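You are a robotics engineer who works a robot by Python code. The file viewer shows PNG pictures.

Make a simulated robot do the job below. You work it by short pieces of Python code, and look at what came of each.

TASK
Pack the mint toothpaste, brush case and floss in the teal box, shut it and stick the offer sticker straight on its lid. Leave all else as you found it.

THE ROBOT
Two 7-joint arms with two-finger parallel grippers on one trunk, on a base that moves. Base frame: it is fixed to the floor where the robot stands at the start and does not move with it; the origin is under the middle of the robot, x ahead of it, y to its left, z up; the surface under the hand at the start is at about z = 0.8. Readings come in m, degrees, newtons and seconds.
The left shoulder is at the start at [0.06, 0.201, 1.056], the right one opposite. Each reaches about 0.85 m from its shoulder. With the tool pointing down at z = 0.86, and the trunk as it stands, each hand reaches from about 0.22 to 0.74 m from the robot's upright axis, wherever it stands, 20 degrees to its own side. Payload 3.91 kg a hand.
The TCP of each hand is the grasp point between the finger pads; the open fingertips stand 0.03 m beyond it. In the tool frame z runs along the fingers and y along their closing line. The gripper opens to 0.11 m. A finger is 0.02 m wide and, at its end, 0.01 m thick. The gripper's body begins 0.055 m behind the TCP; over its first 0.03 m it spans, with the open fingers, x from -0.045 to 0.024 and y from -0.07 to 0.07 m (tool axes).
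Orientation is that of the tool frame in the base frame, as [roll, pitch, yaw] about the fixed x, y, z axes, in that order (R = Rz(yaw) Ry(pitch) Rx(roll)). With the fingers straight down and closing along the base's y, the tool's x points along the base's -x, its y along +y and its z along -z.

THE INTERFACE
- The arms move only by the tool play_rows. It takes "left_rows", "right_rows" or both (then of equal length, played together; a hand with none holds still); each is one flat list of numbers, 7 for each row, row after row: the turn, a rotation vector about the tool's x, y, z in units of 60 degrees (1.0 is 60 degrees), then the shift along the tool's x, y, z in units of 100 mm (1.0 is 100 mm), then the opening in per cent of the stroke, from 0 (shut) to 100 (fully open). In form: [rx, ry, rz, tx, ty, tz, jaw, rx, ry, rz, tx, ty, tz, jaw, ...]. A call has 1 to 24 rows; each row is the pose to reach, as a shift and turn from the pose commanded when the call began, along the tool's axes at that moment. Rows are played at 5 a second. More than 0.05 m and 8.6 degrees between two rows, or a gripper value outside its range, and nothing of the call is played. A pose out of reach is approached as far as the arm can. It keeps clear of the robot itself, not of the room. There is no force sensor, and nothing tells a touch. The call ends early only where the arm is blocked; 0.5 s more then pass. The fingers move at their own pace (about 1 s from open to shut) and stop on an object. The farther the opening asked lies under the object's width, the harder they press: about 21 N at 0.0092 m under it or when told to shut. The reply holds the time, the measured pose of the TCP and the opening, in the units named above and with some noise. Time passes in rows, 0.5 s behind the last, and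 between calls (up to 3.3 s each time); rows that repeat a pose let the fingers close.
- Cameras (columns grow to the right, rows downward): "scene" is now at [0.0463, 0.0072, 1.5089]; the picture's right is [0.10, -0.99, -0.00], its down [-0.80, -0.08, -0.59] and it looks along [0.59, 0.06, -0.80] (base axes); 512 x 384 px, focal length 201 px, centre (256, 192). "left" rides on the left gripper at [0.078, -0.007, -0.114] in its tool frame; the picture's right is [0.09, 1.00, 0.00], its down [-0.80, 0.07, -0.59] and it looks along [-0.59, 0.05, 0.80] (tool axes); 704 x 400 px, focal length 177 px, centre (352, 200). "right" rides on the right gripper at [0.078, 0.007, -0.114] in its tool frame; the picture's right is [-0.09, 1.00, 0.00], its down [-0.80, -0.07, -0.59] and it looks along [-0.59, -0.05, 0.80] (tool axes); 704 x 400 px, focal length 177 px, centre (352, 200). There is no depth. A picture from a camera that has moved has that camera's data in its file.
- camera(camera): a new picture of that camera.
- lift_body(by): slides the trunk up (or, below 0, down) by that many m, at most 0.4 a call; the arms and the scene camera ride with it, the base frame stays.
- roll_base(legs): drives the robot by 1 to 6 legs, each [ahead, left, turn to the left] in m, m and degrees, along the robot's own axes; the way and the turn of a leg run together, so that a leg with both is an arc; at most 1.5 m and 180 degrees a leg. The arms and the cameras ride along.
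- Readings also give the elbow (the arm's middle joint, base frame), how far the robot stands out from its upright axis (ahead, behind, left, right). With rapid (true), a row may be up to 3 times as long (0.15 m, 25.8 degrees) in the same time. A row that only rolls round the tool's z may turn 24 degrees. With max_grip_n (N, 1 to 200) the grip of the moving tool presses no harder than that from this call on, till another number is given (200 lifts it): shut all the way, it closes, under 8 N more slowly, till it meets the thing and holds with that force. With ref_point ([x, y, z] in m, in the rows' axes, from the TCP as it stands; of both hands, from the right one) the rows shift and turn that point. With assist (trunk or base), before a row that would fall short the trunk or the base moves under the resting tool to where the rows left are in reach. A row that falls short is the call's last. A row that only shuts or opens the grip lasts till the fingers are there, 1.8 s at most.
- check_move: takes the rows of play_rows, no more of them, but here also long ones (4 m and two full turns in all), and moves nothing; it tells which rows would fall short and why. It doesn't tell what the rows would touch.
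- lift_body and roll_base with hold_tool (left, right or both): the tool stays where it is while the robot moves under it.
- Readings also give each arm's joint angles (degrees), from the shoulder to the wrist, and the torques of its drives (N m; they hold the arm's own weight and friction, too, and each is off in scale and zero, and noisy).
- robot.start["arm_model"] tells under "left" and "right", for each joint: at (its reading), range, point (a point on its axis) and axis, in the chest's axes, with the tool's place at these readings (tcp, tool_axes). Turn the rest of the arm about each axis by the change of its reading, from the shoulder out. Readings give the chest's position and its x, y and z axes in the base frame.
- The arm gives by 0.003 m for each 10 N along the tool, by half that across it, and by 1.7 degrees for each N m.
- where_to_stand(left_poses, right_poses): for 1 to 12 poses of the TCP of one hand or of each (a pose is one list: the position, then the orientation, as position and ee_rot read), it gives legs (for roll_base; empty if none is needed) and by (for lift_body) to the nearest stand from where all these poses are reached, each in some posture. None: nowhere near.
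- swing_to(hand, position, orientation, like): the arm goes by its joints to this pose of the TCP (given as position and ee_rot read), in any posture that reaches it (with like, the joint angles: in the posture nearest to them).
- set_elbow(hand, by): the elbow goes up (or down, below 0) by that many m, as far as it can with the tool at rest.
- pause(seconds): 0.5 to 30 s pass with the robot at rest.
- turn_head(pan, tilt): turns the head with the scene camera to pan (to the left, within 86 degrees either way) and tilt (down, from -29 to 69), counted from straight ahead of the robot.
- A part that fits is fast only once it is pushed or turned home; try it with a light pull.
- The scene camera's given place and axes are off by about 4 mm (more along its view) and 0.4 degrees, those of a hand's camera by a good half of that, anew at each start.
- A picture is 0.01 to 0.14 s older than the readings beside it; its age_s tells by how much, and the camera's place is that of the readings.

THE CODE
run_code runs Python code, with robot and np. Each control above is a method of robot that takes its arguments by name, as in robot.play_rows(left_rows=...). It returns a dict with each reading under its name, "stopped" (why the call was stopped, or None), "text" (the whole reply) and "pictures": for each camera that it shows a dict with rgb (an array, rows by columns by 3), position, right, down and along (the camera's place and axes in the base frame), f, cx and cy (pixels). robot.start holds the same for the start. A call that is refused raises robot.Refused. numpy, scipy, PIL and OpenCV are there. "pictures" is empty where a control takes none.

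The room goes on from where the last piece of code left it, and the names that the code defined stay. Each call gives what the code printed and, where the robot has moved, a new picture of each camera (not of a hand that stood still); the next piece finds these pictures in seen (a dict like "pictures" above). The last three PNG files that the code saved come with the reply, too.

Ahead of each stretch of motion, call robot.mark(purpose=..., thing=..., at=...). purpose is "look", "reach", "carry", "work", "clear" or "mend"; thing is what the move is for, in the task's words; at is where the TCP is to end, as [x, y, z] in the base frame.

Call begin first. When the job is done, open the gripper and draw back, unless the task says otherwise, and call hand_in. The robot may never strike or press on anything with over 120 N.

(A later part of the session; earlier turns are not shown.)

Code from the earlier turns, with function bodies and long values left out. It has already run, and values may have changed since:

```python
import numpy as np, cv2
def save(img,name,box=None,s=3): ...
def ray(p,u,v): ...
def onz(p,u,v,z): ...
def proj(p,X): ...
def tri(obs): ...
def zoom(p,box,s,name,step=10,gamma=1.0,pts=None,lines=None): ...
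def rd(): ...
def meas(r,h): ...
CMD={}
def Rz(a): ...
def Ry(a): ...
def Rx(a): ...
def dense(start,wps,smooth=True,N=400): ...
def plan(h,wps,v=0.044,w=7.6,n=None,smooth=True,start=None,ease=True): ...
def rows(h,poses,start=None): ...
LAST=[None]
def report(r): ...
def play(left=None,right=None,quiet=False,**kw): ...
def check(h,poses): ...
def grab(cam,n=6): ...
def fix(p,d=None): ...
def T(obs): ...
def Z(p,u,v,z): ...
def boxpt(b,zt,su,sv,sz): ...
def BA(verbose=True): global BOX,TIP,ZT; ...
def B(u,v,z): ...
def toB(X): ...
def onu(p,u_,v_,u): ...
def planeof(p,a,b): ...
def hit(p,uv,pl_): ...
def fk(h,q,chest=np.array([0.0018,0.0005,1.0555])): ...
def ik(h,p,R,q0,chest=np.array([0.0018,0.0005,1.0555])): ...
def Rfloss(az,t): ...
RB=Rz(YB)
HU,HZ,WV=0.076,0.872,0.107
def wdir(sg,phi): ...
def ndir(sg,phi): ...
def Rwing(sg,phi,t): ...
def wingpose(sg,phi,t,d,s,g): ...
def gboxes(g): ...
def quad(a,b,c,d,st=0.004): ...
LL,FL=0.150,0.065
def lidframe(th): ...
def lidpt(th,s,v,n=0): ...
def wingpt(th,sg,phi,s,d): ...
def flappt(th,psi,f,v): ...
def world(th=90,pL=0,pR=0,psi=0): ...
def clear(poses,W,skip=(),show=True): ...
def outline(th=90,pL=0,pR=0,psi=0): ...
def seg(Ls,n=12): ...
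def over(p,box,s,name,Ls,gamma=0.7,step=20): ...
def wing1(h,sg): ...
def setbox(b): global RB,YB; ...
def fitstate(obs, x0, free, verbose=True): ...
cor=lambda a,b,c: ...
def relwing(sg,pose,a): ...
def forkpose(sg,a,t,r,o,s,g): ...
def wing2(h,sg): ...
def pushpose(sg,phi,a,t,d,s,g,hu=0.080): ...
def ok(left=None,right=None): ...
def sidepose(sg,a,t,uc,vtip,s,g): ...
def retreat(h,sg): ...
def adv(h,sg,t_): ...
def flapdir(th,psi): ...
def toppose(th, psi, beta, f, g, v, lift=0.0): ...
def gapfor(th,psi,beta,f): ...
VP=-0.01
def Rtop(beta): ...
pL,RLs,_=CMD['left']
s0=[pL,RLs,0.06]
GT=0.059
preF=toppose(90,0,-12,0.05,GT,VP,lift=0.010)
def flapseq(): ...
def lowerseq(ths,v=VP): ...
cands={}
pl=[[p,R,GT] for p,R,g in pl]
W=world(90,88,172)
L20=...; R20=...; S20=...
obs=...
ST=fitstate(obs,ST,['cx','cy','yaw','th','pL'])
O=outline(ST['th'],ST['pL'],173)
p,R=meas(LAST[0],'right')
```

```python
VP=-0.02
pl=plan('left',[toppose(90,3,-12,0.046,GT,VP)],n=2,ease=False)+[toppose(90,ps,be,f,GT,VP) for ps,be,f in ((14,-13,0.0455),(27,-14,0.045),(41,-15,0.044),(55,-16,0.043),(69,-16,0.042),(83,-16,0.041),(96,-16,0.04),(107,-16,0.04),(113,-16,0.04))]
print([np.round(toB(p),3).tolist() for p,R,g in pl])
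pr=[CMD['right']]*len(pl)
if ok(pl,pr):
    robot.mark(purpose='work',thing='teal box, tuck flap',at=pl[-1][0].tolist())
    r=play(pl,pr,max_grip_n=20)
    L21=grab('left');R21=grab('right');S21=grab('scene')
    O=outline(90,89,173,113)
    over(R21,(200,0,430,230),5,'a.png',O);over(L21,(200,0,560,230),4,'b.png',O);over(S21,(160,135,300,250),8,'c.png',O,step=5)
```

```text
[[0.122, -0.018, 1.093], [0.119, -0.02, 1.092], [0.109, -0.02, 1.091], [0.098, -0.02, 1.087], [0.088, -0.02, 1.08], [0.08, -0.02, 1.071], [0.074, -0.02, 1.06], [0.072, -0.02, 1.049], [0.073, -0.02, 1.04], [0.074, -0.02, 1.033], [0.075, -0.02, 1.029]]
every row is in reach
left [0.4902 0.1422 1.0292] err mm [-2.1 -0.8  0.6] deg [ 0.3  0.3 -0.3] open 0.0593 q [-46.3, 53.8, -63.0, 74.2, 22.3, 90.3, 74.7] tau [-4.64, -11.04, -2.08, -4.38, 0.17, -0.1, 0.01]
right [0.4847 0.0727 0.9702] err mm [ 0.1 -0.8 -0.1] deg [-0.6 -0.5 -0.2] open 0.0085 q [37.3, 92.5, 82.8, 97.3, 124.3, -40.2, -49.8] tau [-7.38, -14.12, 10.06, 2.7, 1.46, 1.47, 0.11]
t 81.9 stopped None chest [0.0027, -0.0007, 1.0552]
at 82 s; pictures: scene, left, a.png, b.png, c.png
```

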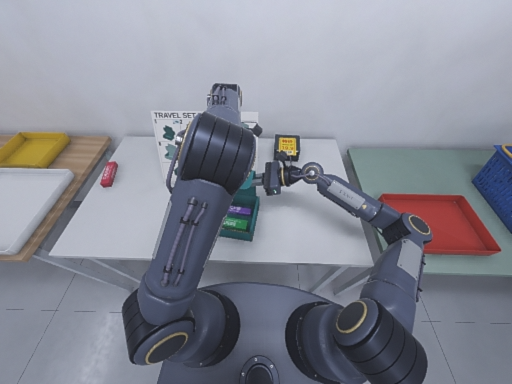

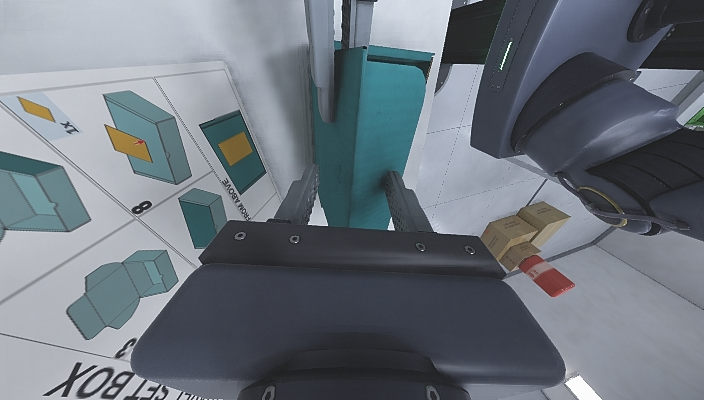

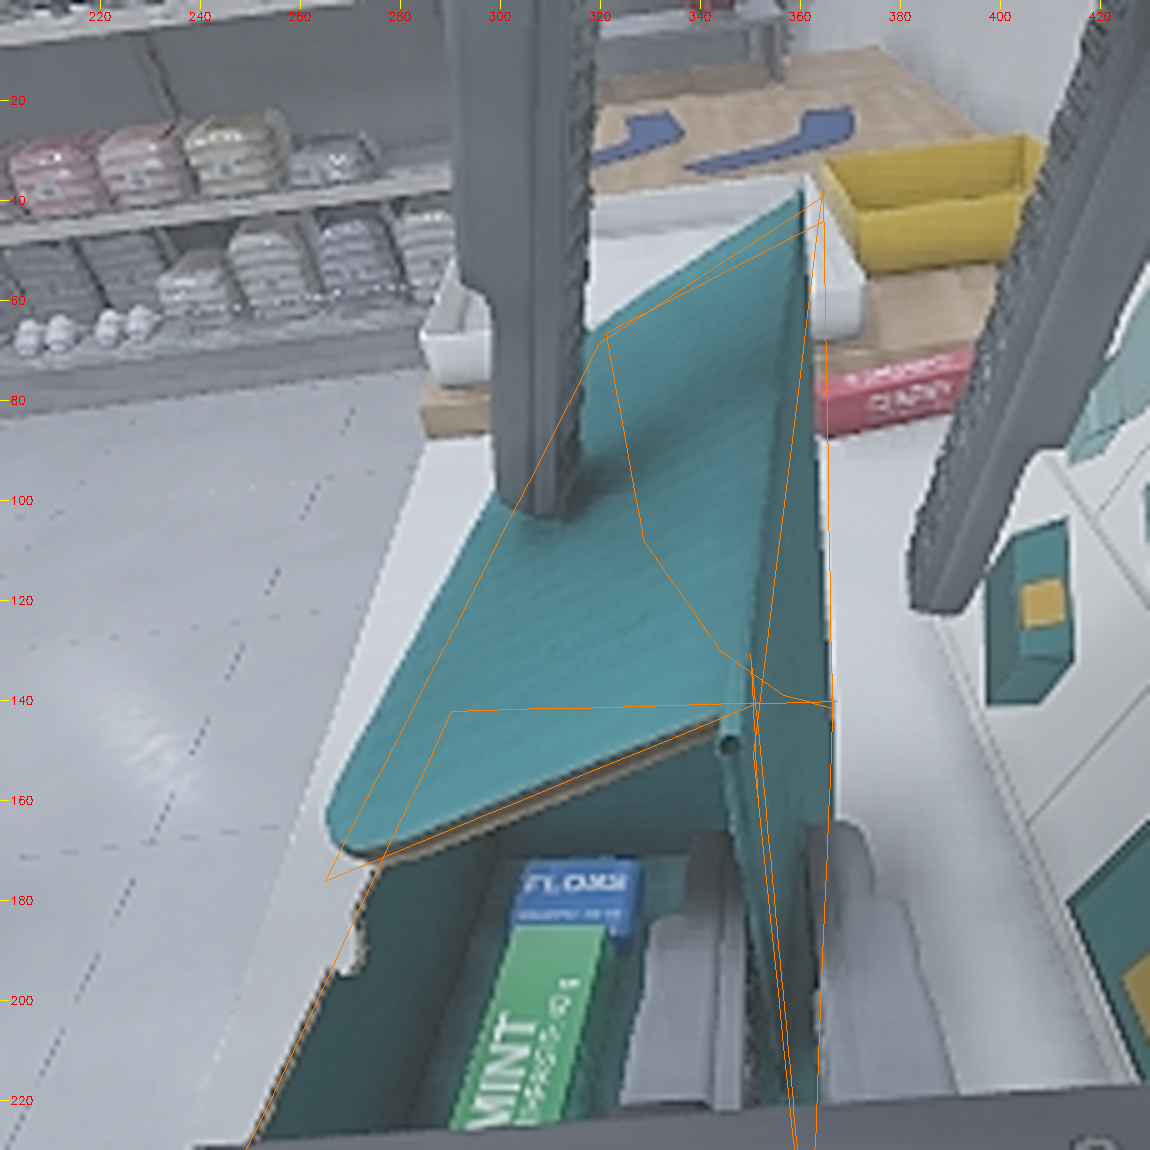

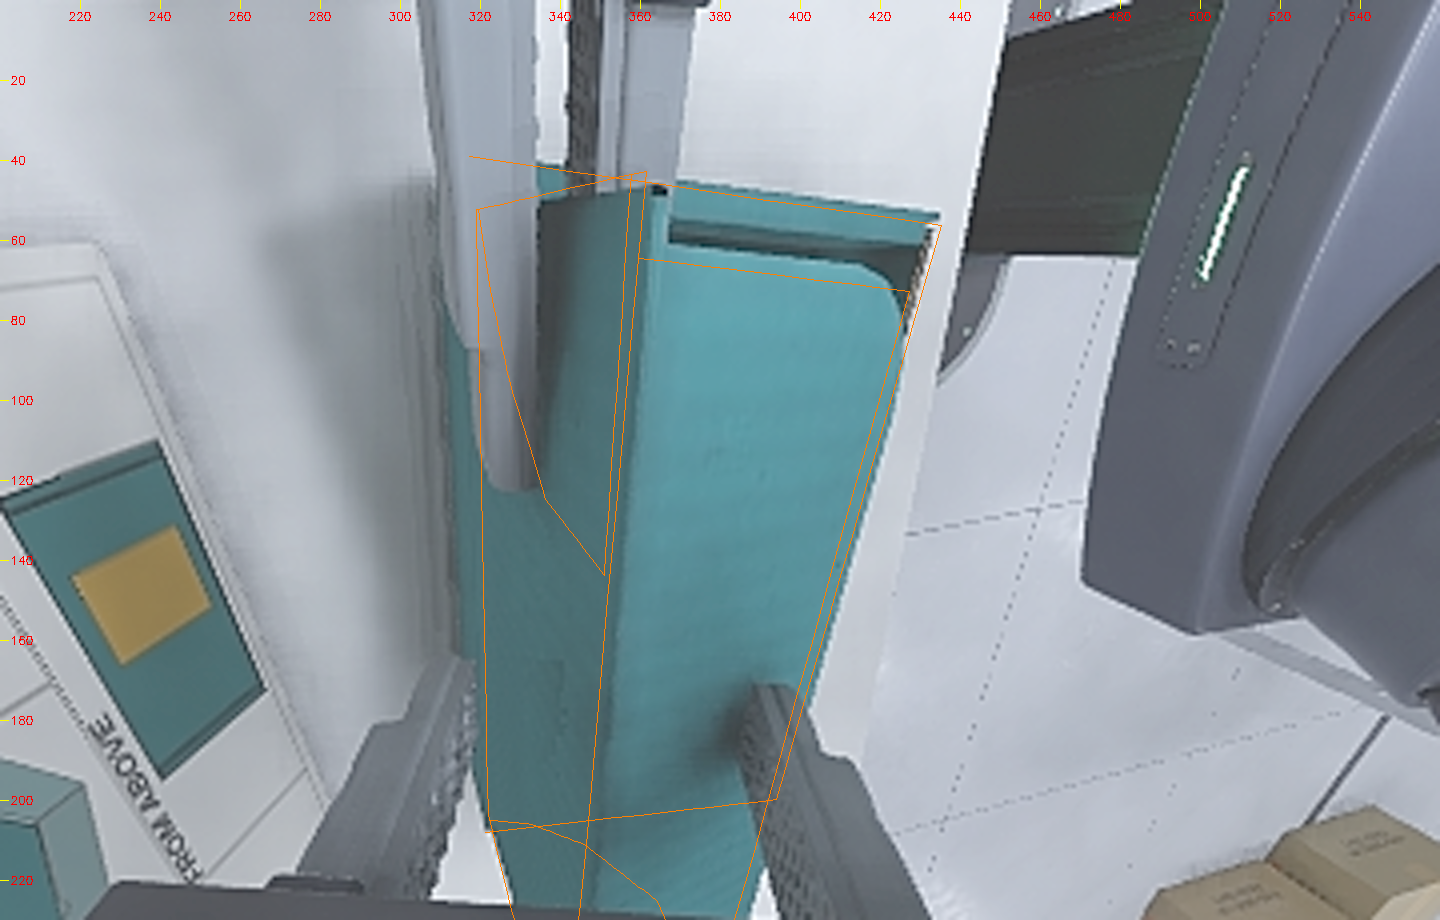

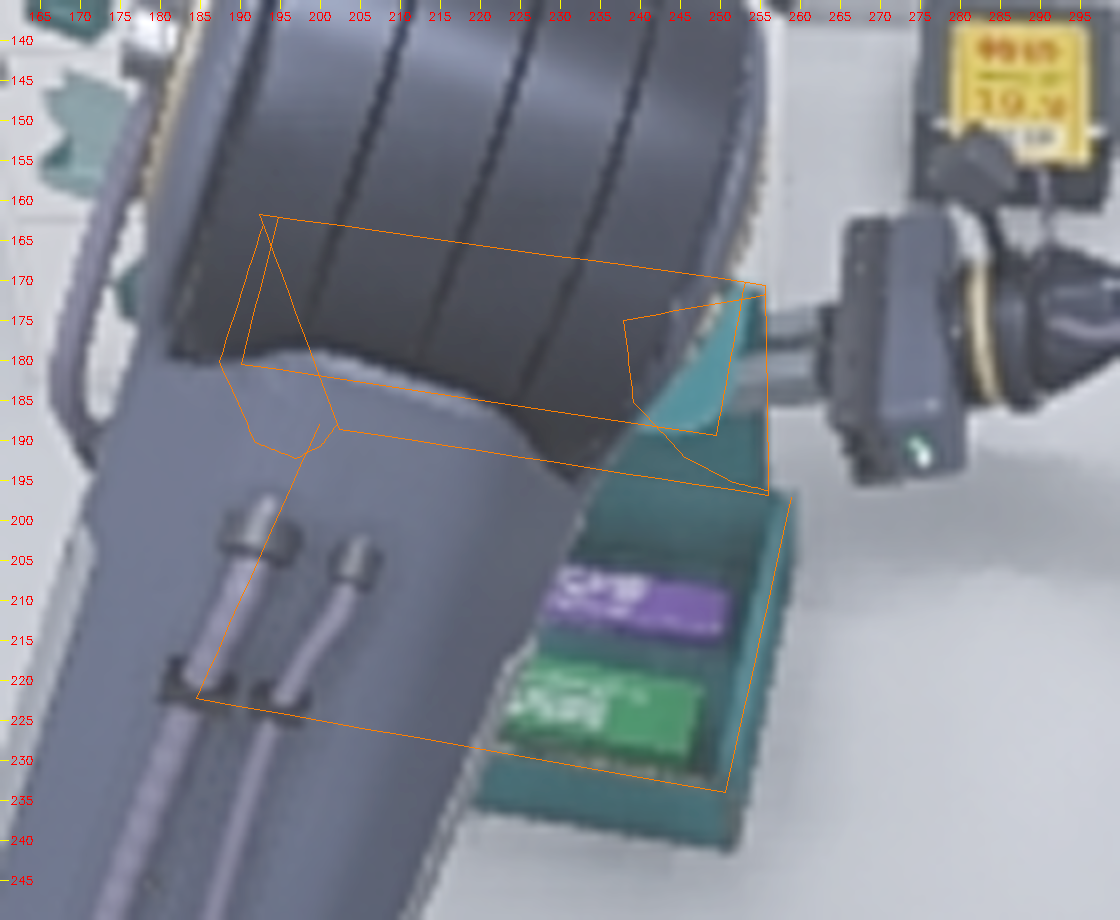

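```python
pR,RRs,_=CMD['right']
ud=RB.apply([1,0,0]);vd=RB.apply([0,1,0])
pr=[[pR-np.array([1,0,0])*0.0042*max(0,i-1),RRs,0.0085+0.0095*i] for i in range(1,9)]
pr+=[[pR-np.array([1,0,0])*0.0325,RRs,0.0845]]
def bracepose(gap,vt=-0.045):
    R=Rwing(-1,-10,16);step=np.array([0,-0.018,0.005])
    tip=B(0.1,vt,0.845);p=tip-R.apply([0,0,0.03])
    u=toB(p+R.apply(step))[0]
    return [p+RB.apply([0.0775+gap-u,0,0]),R,0.0]
bh=bracepose(0.012)
p1=pr[-1][0]+[-0.004,-0.072,0.0]
pr2=plan('right',[(p1,RRs,0.0845),(sidepose(-1,-3,16,0.095,0.155,0.03,0)[0],Rwing(-1,-3,16),0.02),(bh[0]+RB.apply([0.008,-0.06,0.004]),bh[1],0),bh],start=pr[-1],v=0.03)
W=world(90,89,89,112);clear(pr2,W);print(len(pr),len(pr2),toB(bh[0]),bh[1].apply([0,1,0]))
ok(None,(pr+pr2)[-24:])
```

```text
{'lid': (0.0047, 'tip+', 0), 'flap': (0.026, 'fin-', 0), 'wingL': (0.1546, 'tip-', 11), 'wingR': (0.0063, 'tip+', 1), 'walls': (0.0132, 'fin-', 11), 'sheet': (0.0421, 'body', 11)}
9 12 [ 0.1081 -0.0734  0.8533] [0.997  0.0774 0.    ]
every row is in reach
at 82 s; pictures: scene
```

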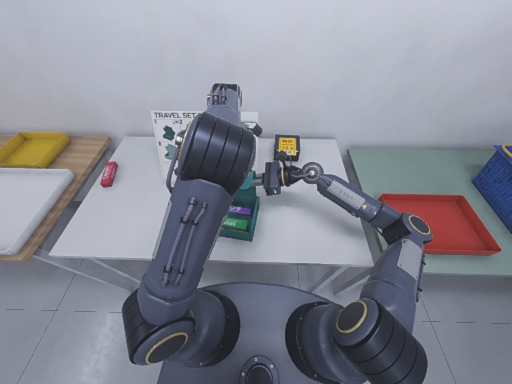

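```python
side=[sidepose(-1,-3,16,0.09,0.155,0.035,0)[0],Rwing(-1,-3,16),0.02]
pr2=plan('right',[(p1,RRs,0.0845),side],start=pr[-1],v=0.028)
robot.mark(purpose='clear',thing='teal box, right wing',at=side[0].tolist())
r=play(None,pr+pr2,max_grip_n=200)
L22=grab('left');R22=grab('right');S22=grab('scene')
O=outline(90,89,89,112)
over(R22,(200,0,430,230),5,'a.png',O);over(L22,(260,0,500,230),5,'b.png',O);over(S22,(160,135,300,250),8,'c.png',O,step=5)
```

```text
left [0.4899 0.1418 1.0288] err mm [-2.4 -1.2  0.2] deg [ 0.3  0.3 -0.3] open 0.0591 q [-46.3, 53.8, -63.0, 74.2, 22.4, 90.1, 74.7] tau [-4.76, -11.16, -2.36, -4.54, 0.16, -0.07, 0.04]
right [ 0.4929 -0.0222  0.9153] err mm [ 0.2 -0.6  0. ] deg [ 0.2  0.2 -0.1] open 0.0205 q [52.5, 97.7, 84.1, 97.1, 126.9, -49.3, -61.9] tau [-5.0, -13.48, 6.66, 3.01, 0.71, 0.62, 0.05]
t 85.9 stopped None chest [0.0009, -0.0011, 1.0554]
at 86 s; pictures: scene, right, a.png, b.png, c.png
```

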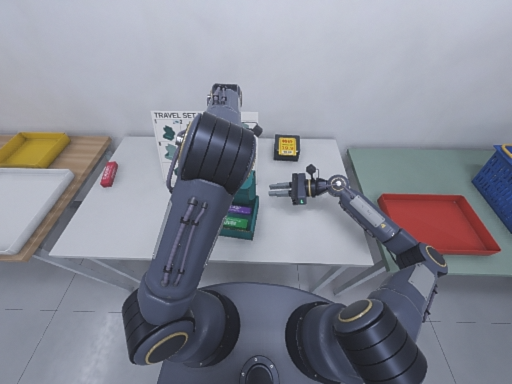

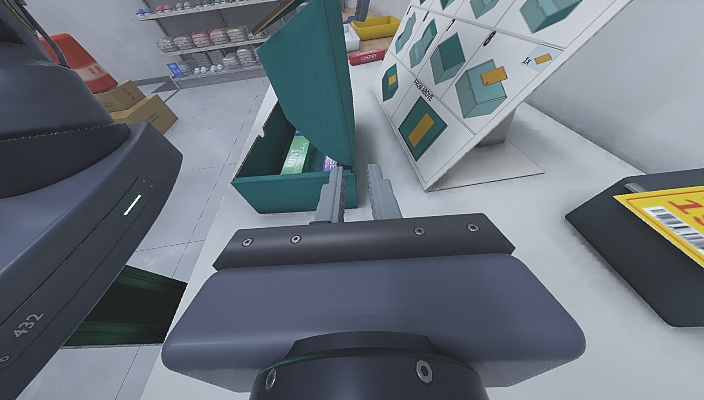

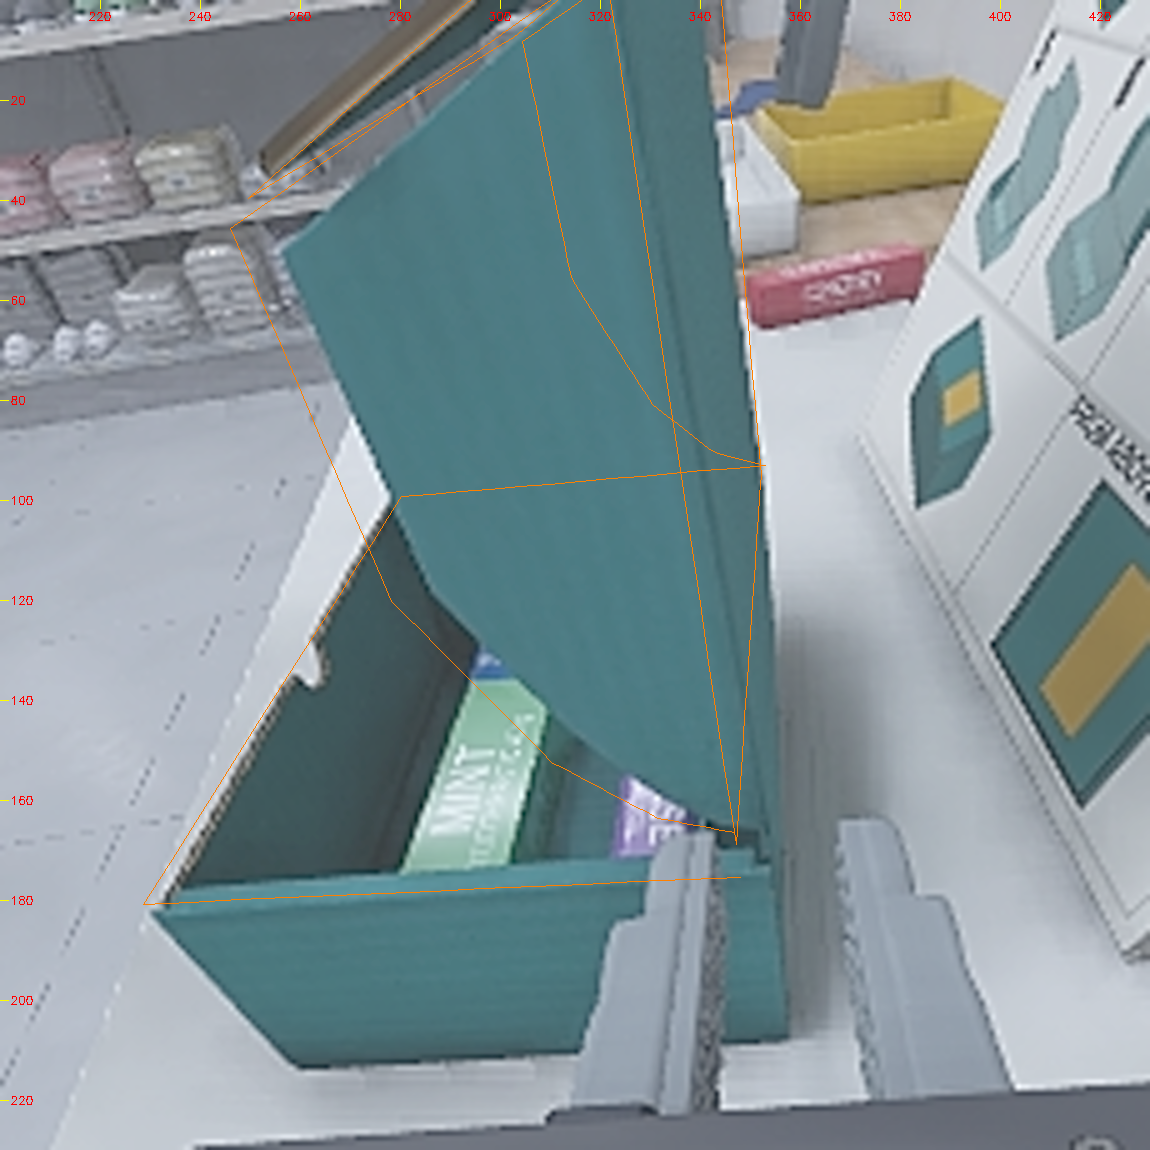

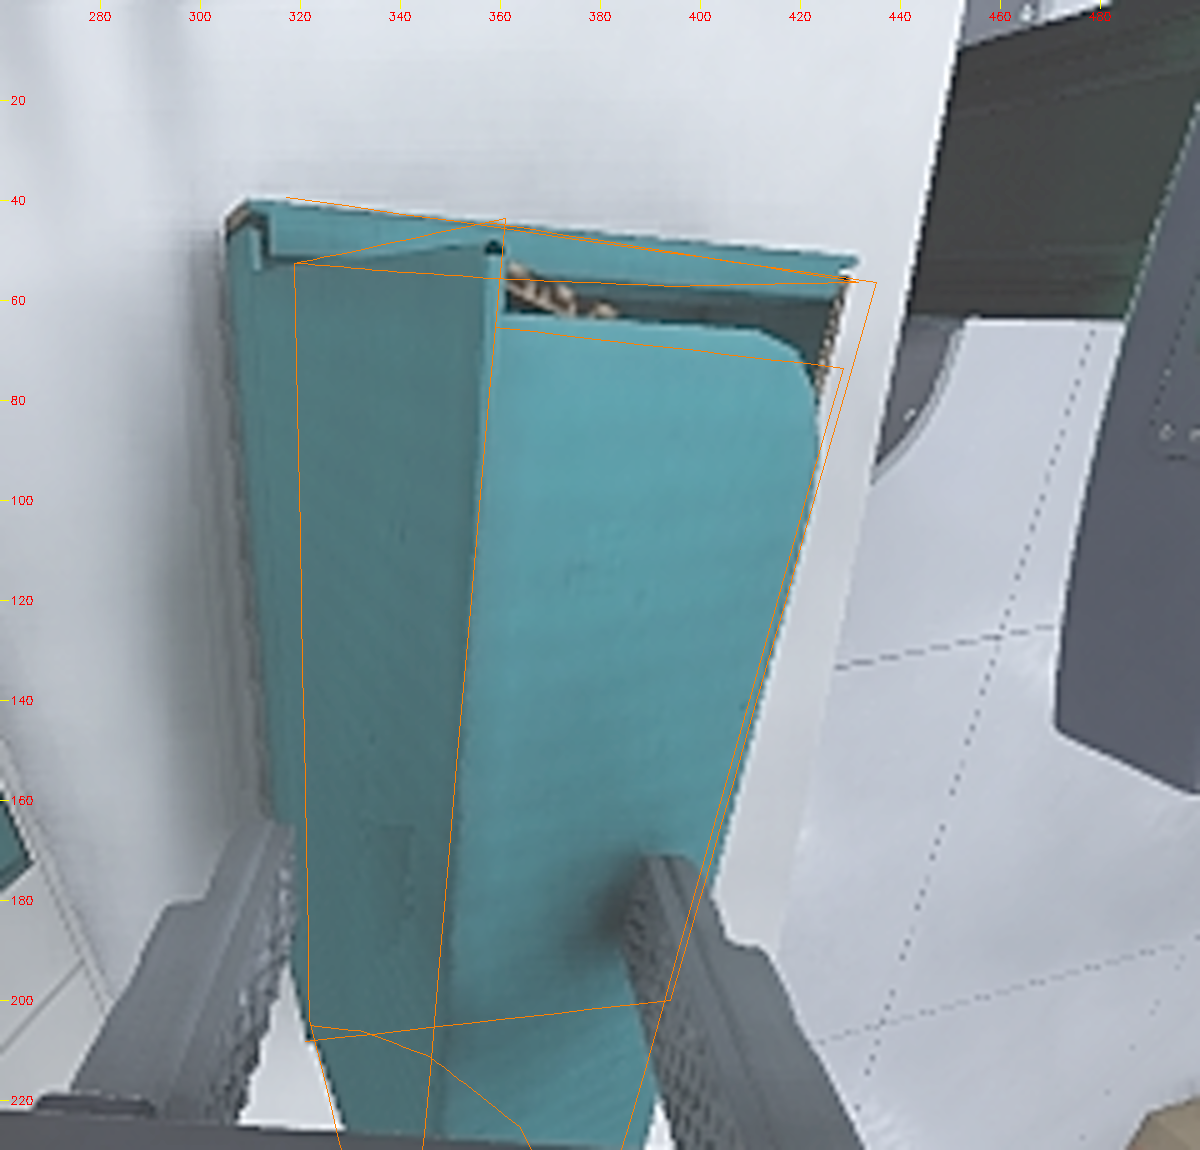

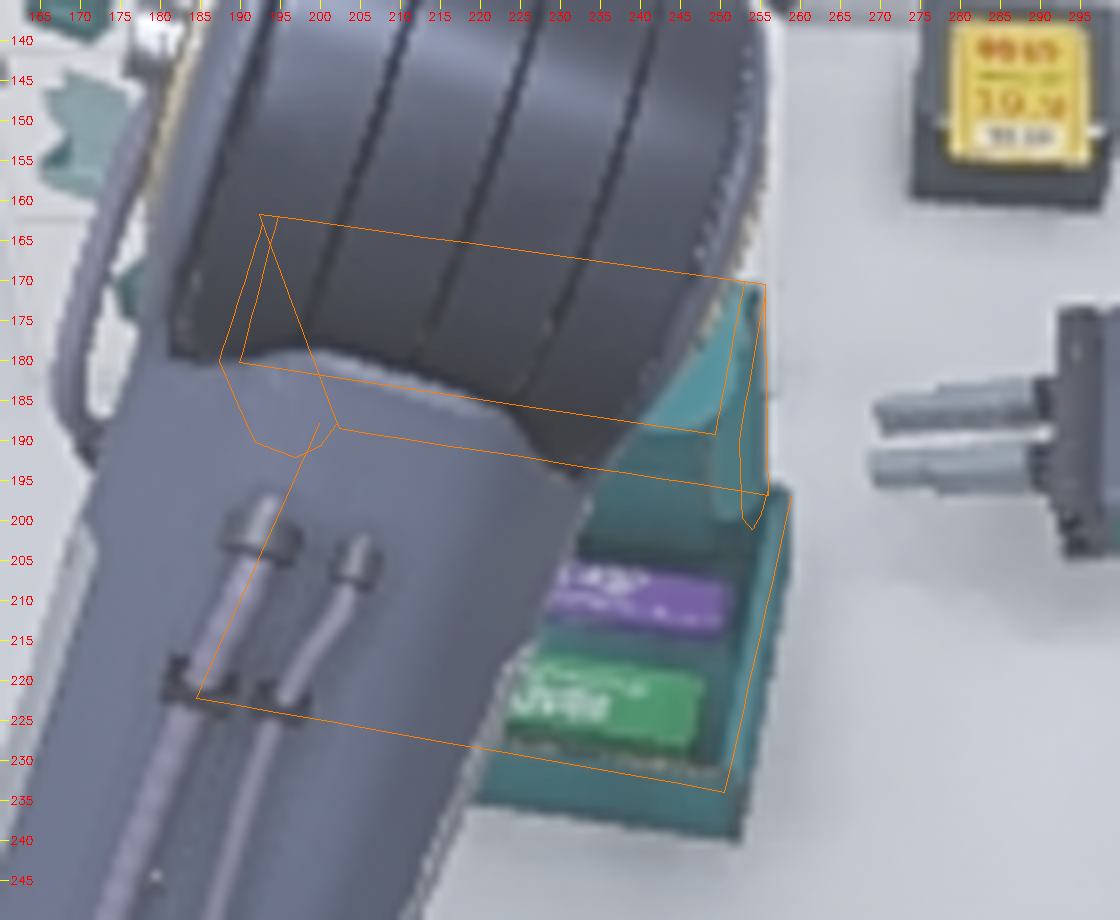

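```python
obs=[(R22,cor(-1,-1,1),230,181.5),(R22,cor(-1,-1,0),259.5,213.7),(R22,cor(1,-1,0),358,207.7),(R22,cor(-1,1,1),278.5,99),
     (R22,lambda s:wingpt(s['th'],-1,s['pR'],0.124,0.06),256.5,50.5),(R22,lambda s:wingpt(s['th'],-1,s['pR'],0.068,0.06),286.5,118.5),
     (S22,cor(-1,-1,0),252.7,240.5),(S22,cor(1,-1,1),259,196.5),(S22,lambda s:wingpt(s['th'],-1,s['pR'],0.068,0.06),249.3,198.3),
     (L22,lambda s:lidpt(s['th'],LL,-0.1085),359,50),(L22,cor(-1,-1,1),431.5,51.5),(L22,cor(1,-1,0),305,46)]
ST.update(pR=105)
ST=fitstate(obs,ST,['cx','cy','yaw','th','pR'])
print('paste end',toB(Z(S22,248,220,0.83)),toB(Z(S22,246.8,228.5,0.83)),'brush end',toB(Z(S22,251,208.5,0.82)))
print('wing',toB(T([(R22,286.5,118.5),(S22,249.3,198.3)])[0]))
zoom(S22,(225,160,275,250),12,'c.png',gamma=0.7,step=5)
zoom(L22,(340,35,440,95),12,'b.png',gamma=0.7,step=5)
O=outline(ST['th'],89,ST['pR'],112)
over(R22,(200,0,430,230),5,'a.png',O)
```

```text
{'cx': 0.4218, 'cy': 0.1693, 'yaw': -3.1407, 'th': 87.4062, 'pL': 89.3668, 'pR': 99.6966, 'psi': 0.0} [[4.3, 1.8], [2.1, 0.3], [-0.2, -0.0], [-0.1, 3.2], [-0.6, -4.4], [-0.0, -2.0], [-0.3, -0.2], [-1.2, -2.9], [1.2, 0.9], [0.7, -0.1], [0.1, 0.8], [0.4, -0.7]]
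paste end [-0.012  -0.0921  0.83  ] [-0.0473 -0.0938  0.83  ] brush end [ 0.0458 -0.0938  0.82  ]
wing [ 0.0142 -0.0972  0.9363]
at 86 s; pictures: c.png, b.png, a.png
```

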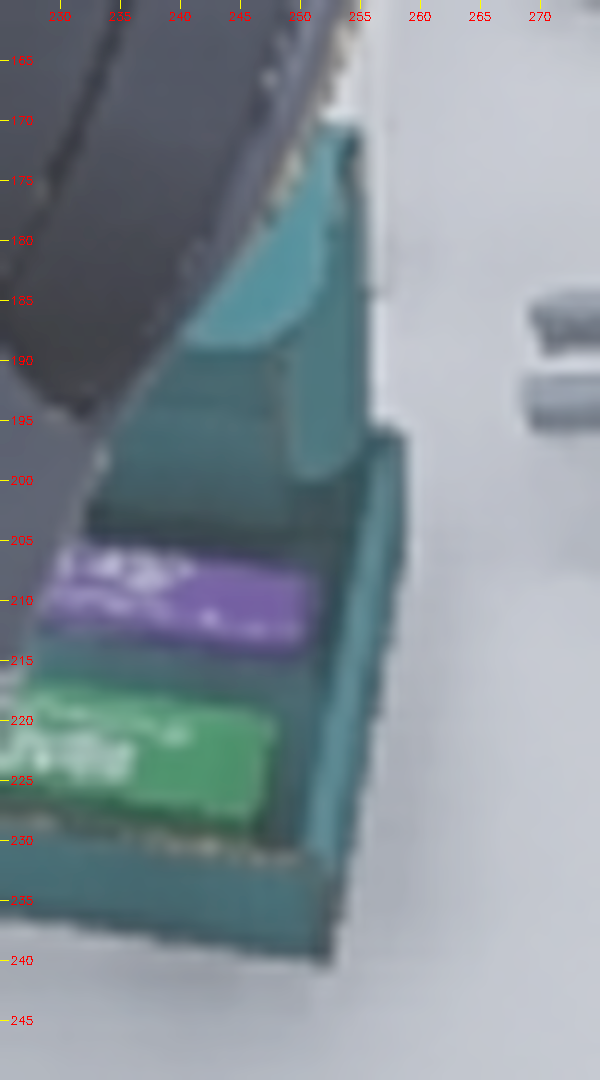

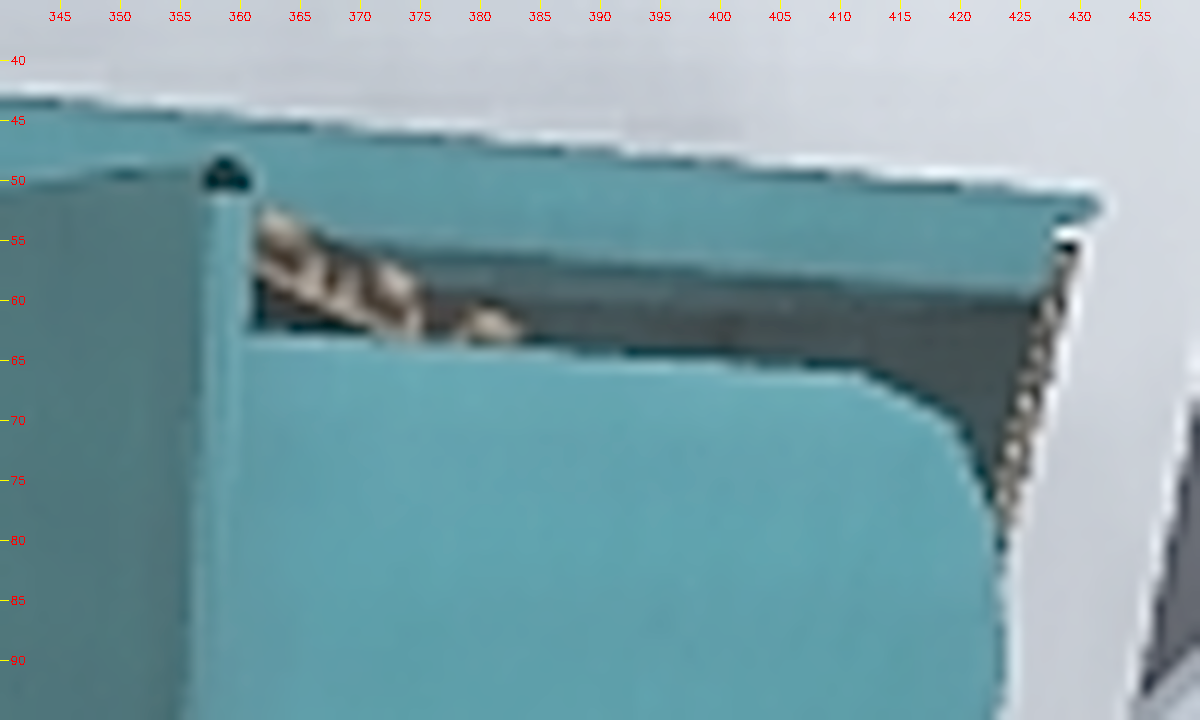

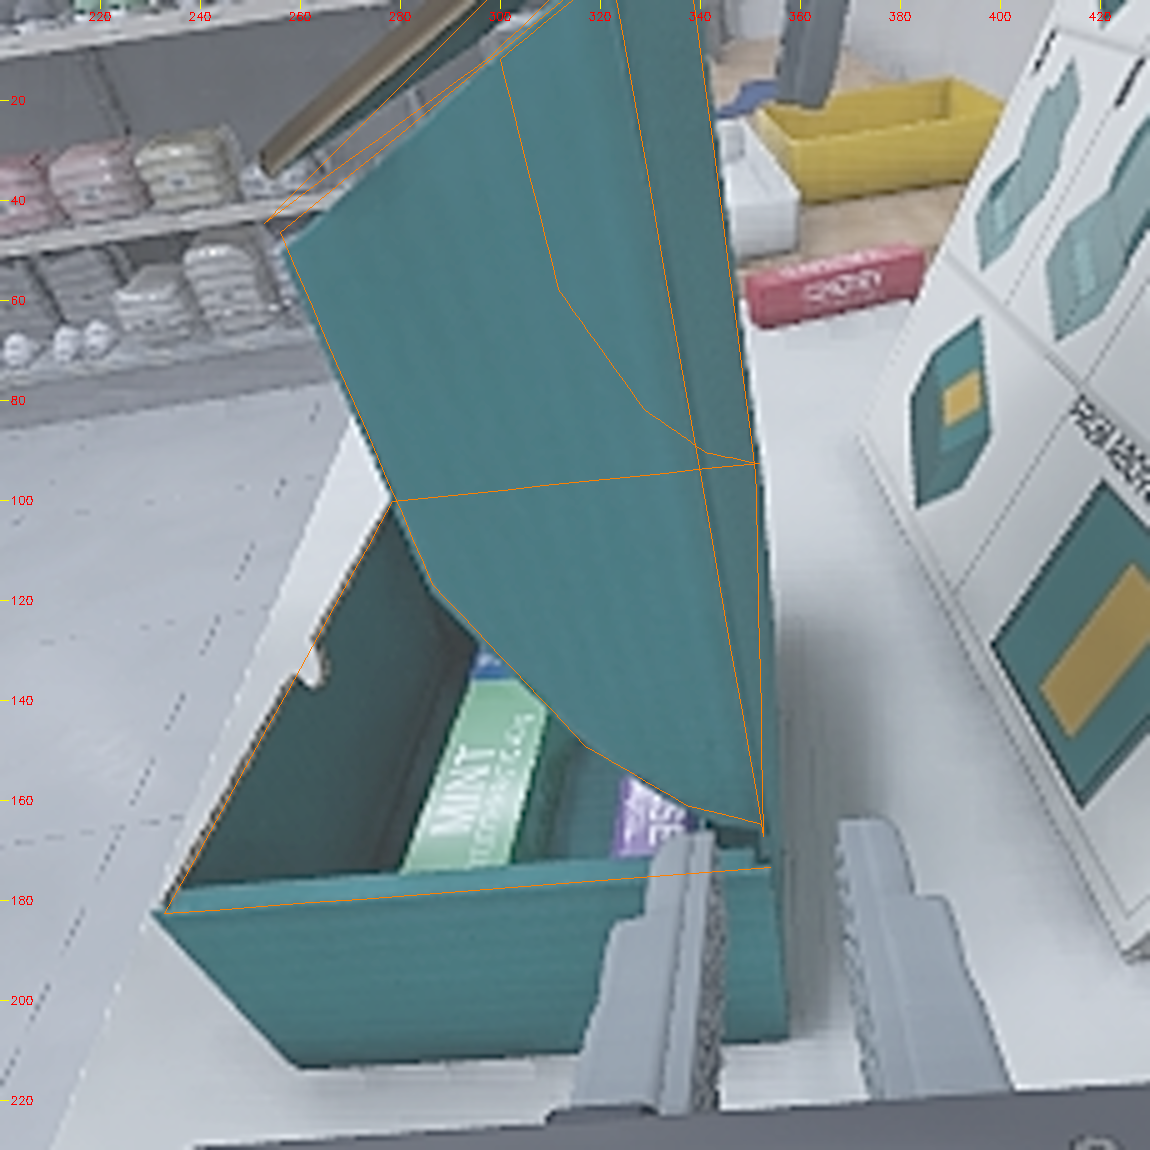

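```python
def contact(th):
    p,R=meas(LAST[0],'left');Q=toB(p+R.apply([0,LAST[0]['left_opening']/2,0.03]))-[HU,0,HZ];a,m=lidframe(th)
    ds,n=Q@a-LL,Q@m;f=np.hypot(ds,n);return f,np.degrees(np.arctan2(n,ds)+np.arcsin(0.0017/f)),Q[1]
print('f,psi,v',contact(ST['th']))
errL=meas(LAST[0],'left')[0]-CMD['left'][0];print(errL)
f0,ps0,v0=contact(ST['th'])
bh=bracepose(0.0005)
pr=plan('right',[(bracepose(0.012,-0.125)[0]+[0,0,0.012],bh[1],0),(bracepose(0.008,-0.06)[0],bh[1],0),bh],v=0.028)
ths=[85,80,73,66,59,52,45,39,35,33]
pl=[]
for i,th in enumerate(ths):
    k=min(1,(i+1)/5)
    p,R,g=toppose(th,ps0+(113-ps0)*k,-16+(87.4-th)*36/62,f0,GT,v0)
    pl.append([p-errL*np.array([1,1,0]),R,g])
pl=[CMD['left']]*len(pr)+pl;pr=pr+[bh]*len(ths)
W=world(ST['th'],89,100,110);clear(pr,W);print(len(pl),pl[len(pl)-10][0]-CMD['left'][0])
if ok(pl,pr):
    robot.mark(purpose='work',thing='teal box, lid',at=pl[-1][0].tolist())
    r=play(pl,pr)
    L23=grab('left');R23=grab('right');S23=grab('scene')
    O=outline(33,89,100,113)
    over(R23,(150,0,430,230),4,'a.png',O);over(L23,(160,0,560,230),3,'b.png',O);over(S23,(160,150,300,260),8,'c.png',O,step=5)
```

```text
f,psi,v (np.float64(0.03887412124601818), np.float64(110.3064514274228), np.float64(-0.02188139099218818))
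[-0.0024 -0.0012  0.0002]
{'lid': (0.0067, 'fin-', 6), 'flap': (0.0599, 'cam', 6), 'wingL': (0.1527, 'tip+', 16), 'wingR': (0.0091, 'fin-', 6), 'walls': (0.0019, 'fin-', 16), 'sheet': (0.0377, 'body', 6)}
17 [-0.0061  0.0022 -0.001 ]
every row is in reach
left [0.3811 0.151  0.9532] err mm [-4.1  0.2  0.7] deg [ 0.3 -0.1 -0.2] open 0.0599 q [-74.3, 36.8, -72.3, 128.1, 29.5, 28.2, 69.2] tau [-2.15, -4.74, -1.24, -4.23, 0.05, -0.19, 0.04]
right [0.5155 0.0929 0.8527] err mm [ 1.3  2.1 -0.6] deg [ 0.1  0.1 -0.2] open 0.0001 q [34.1, 108.8, 81.9, 77.3, 126.6, -52.2, -73.1] tau [-5.57, -13.43, 5.93, 4.04, 0.76, 0.29, -0.02]
t 90.5 stopped None chest [0.0011, -0.0006, 1.0561]
at 91 s; pictures: scene, right, left, a.png, b.png, c.png
```

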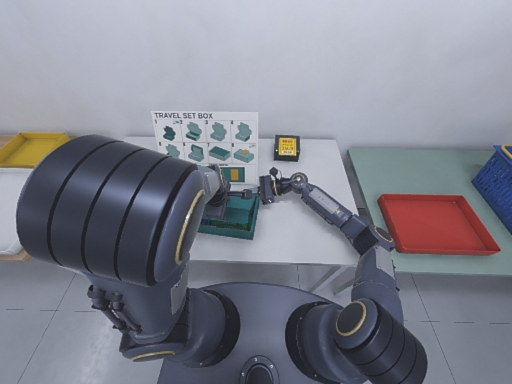

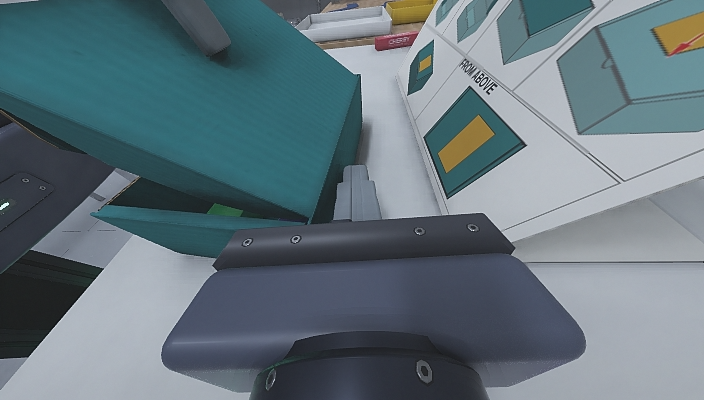

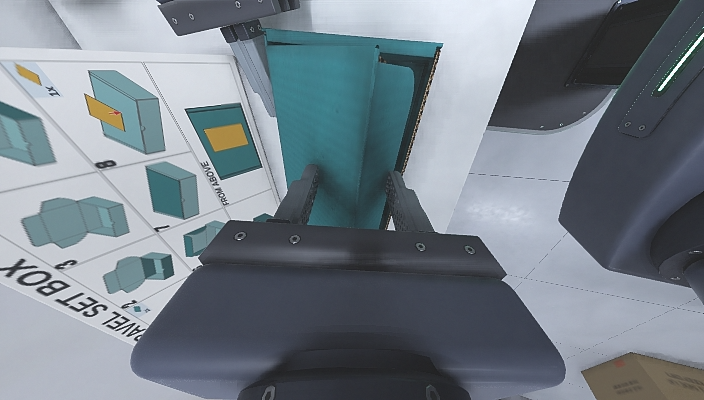

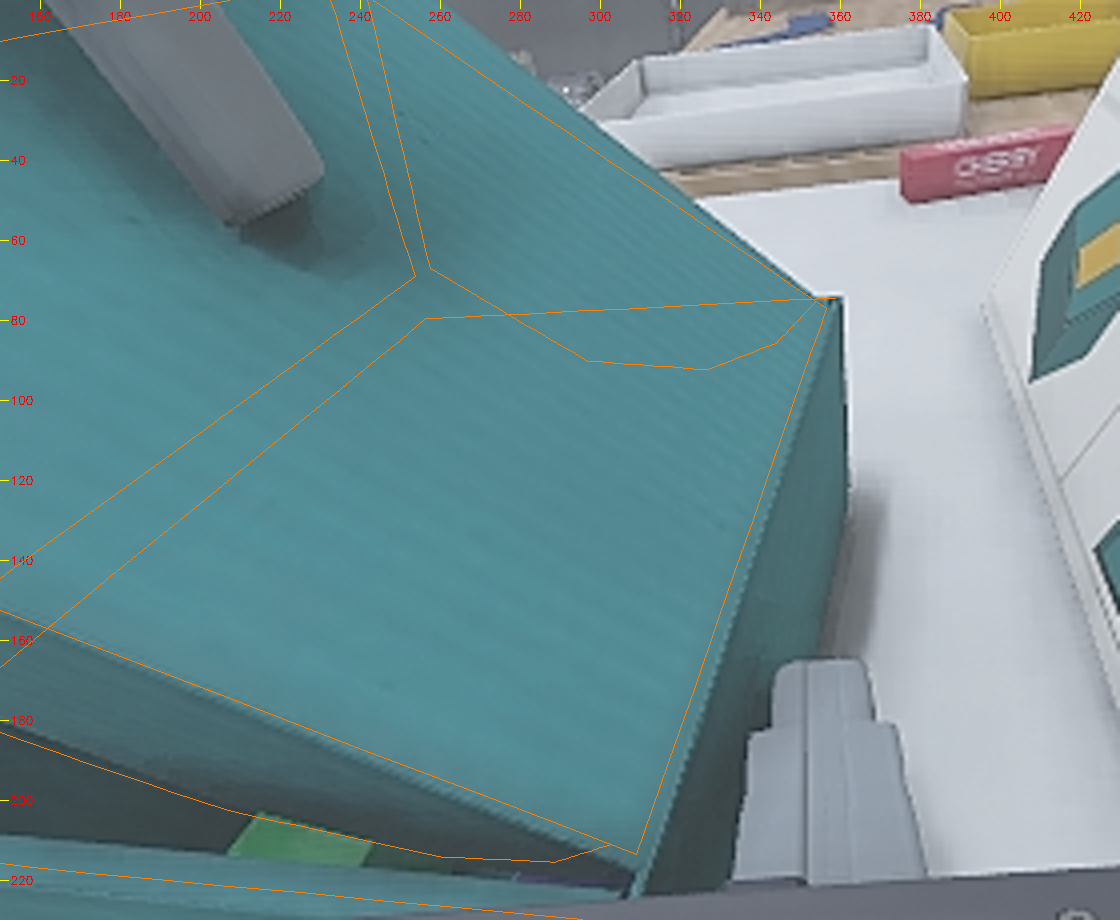

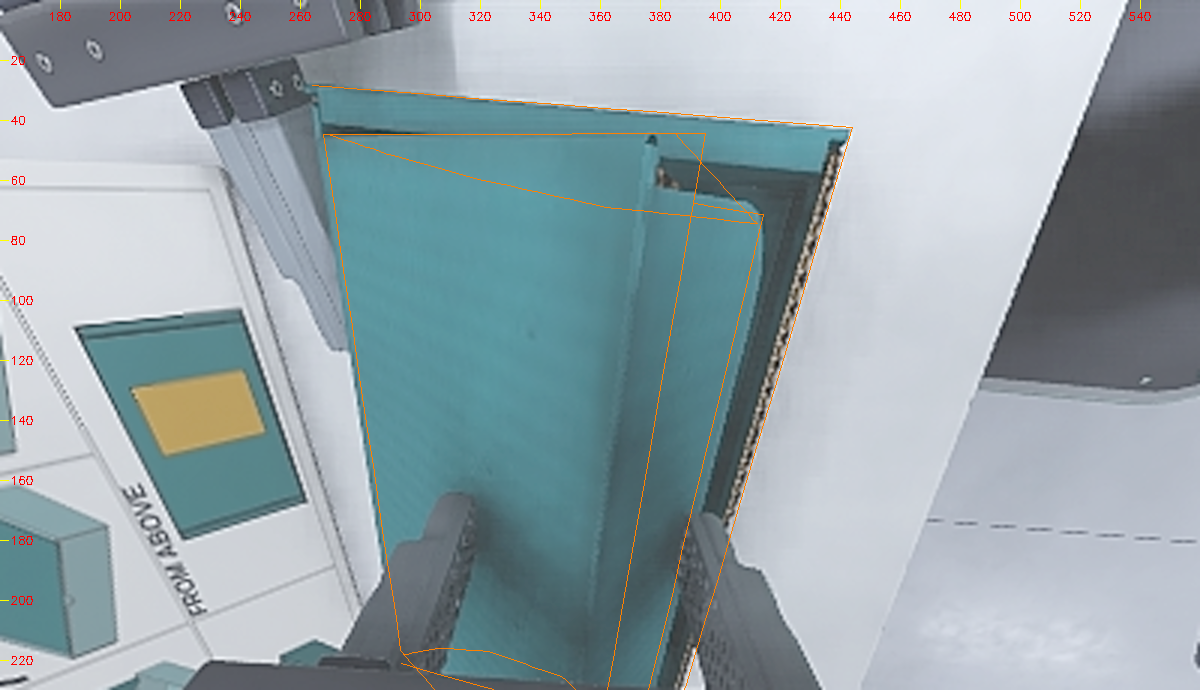

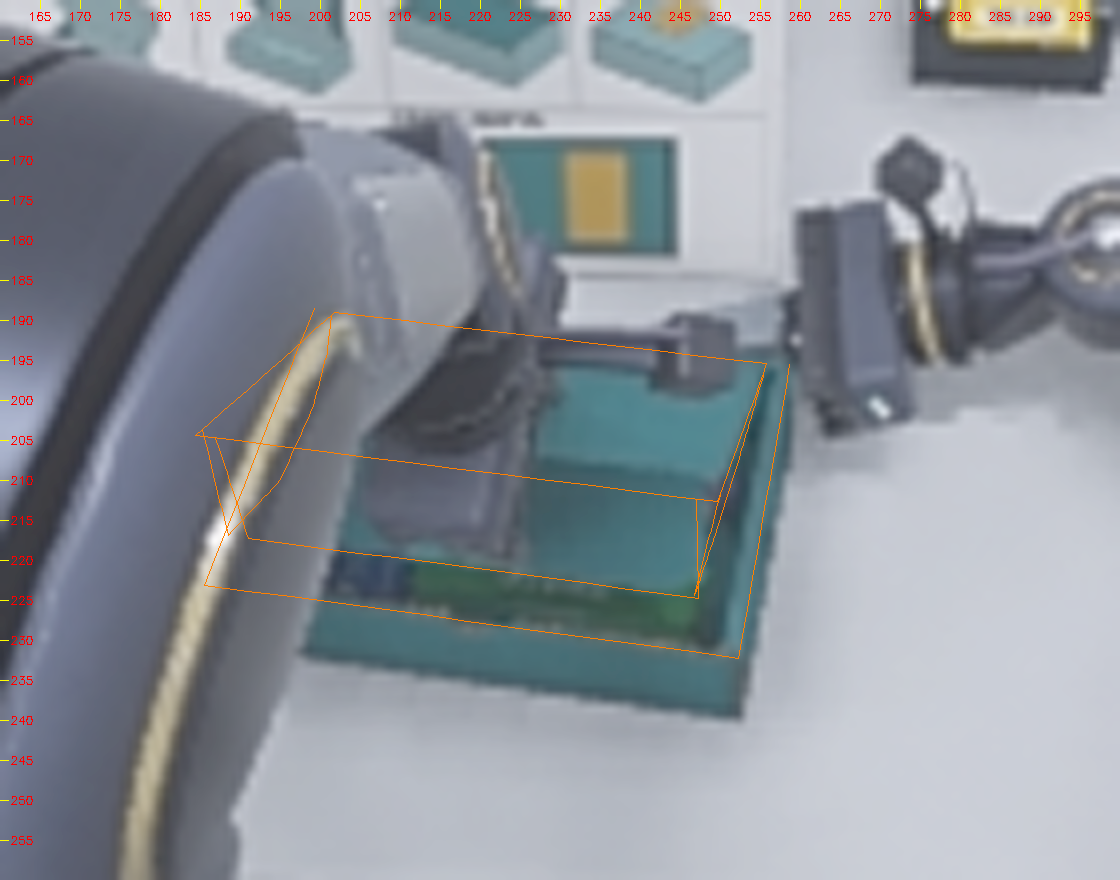

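```python
obs=[(L23,lambda s:lidpt(s['th'],LL,-0.1085),377.5,47),(L23,cor(-1,-1,1),442,42.5),(L23,cor(1,-1,1),264,28.5),
     (R23,cor(1,1,1),360,74.5),(R23,cor(1,1,0),362.5,122),(R23,cor(-1,-1,1),90,214),
     (S23,cor(-1,-1,0),253,240),(S23,cor(1,-1,1),259,193.5),(S23,lambda s:lidpt(s['th'],LL,-0.1085),251,210)]
ST.update(th=37,psi=110)
ST=fitstate(obs,ST,['cx','cy','yaw','th'])
print('f,psi,v',contact(ST['th']))
p,R=meas(LAST[0],'left');a,m=lidframe(ST['th']);Qf=toB(p+R.apply([0,-0.03,0.03]))-[HU,0,HZ];print('far tip s,n',Qf@a,Qf@m)
for psi in (104,108,112): print(psi,proj(fix(L23),flappt(ST['th'],psi,FL,-0.085)),proj(fix(L23),flappt(ST['th'],psi,FL,-0.035)),np.hypot(*(toB(flappt(ST['th'],psi,FL,0))-[HU,0,HZ])[[0,2]]))
zoom(L23,(360,30,460,180),7,'b.png',gamma=0.7,step=5)
O=outline(ST['th'],89,100,108)
over(R23,(0,0,400,260),3,'a.png',O)
```

```text
{'cx': 0.4232, 'cy': 0.1692, 'yaw': -3.1954, 'th': 36.4602, 'pL': 89.3668, 'pR': 99.6966, 'psi': 110.0} [[0.5, -3.7], [0.1, -0.4], [-1.7, -0.4], [-0.3, -0.2], [-0.8, 4.3], [8.9, -3.6], [-0.6, 0.3], [-0.6, 4.5], [-2.3, -0.6]]
f,psi,v (np.float64(0.04808144779624975), np.float64(107.60779663762362), np.float64(-0.020301649733031977))
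far tip s,n 0.1003082037451728 -0.0010295088743365183
104 [417.9073  97.0427] [401.0586 159.4151] 0.14834932772279918
108 [412.1528  96.0833] [396.5497 157.8882] 0.14387205638930908
112 [406.4197  95.1713] [392.0102 156.494 ] 0.13935627516688914
at 91 s; pictures: b.png, a.png
```

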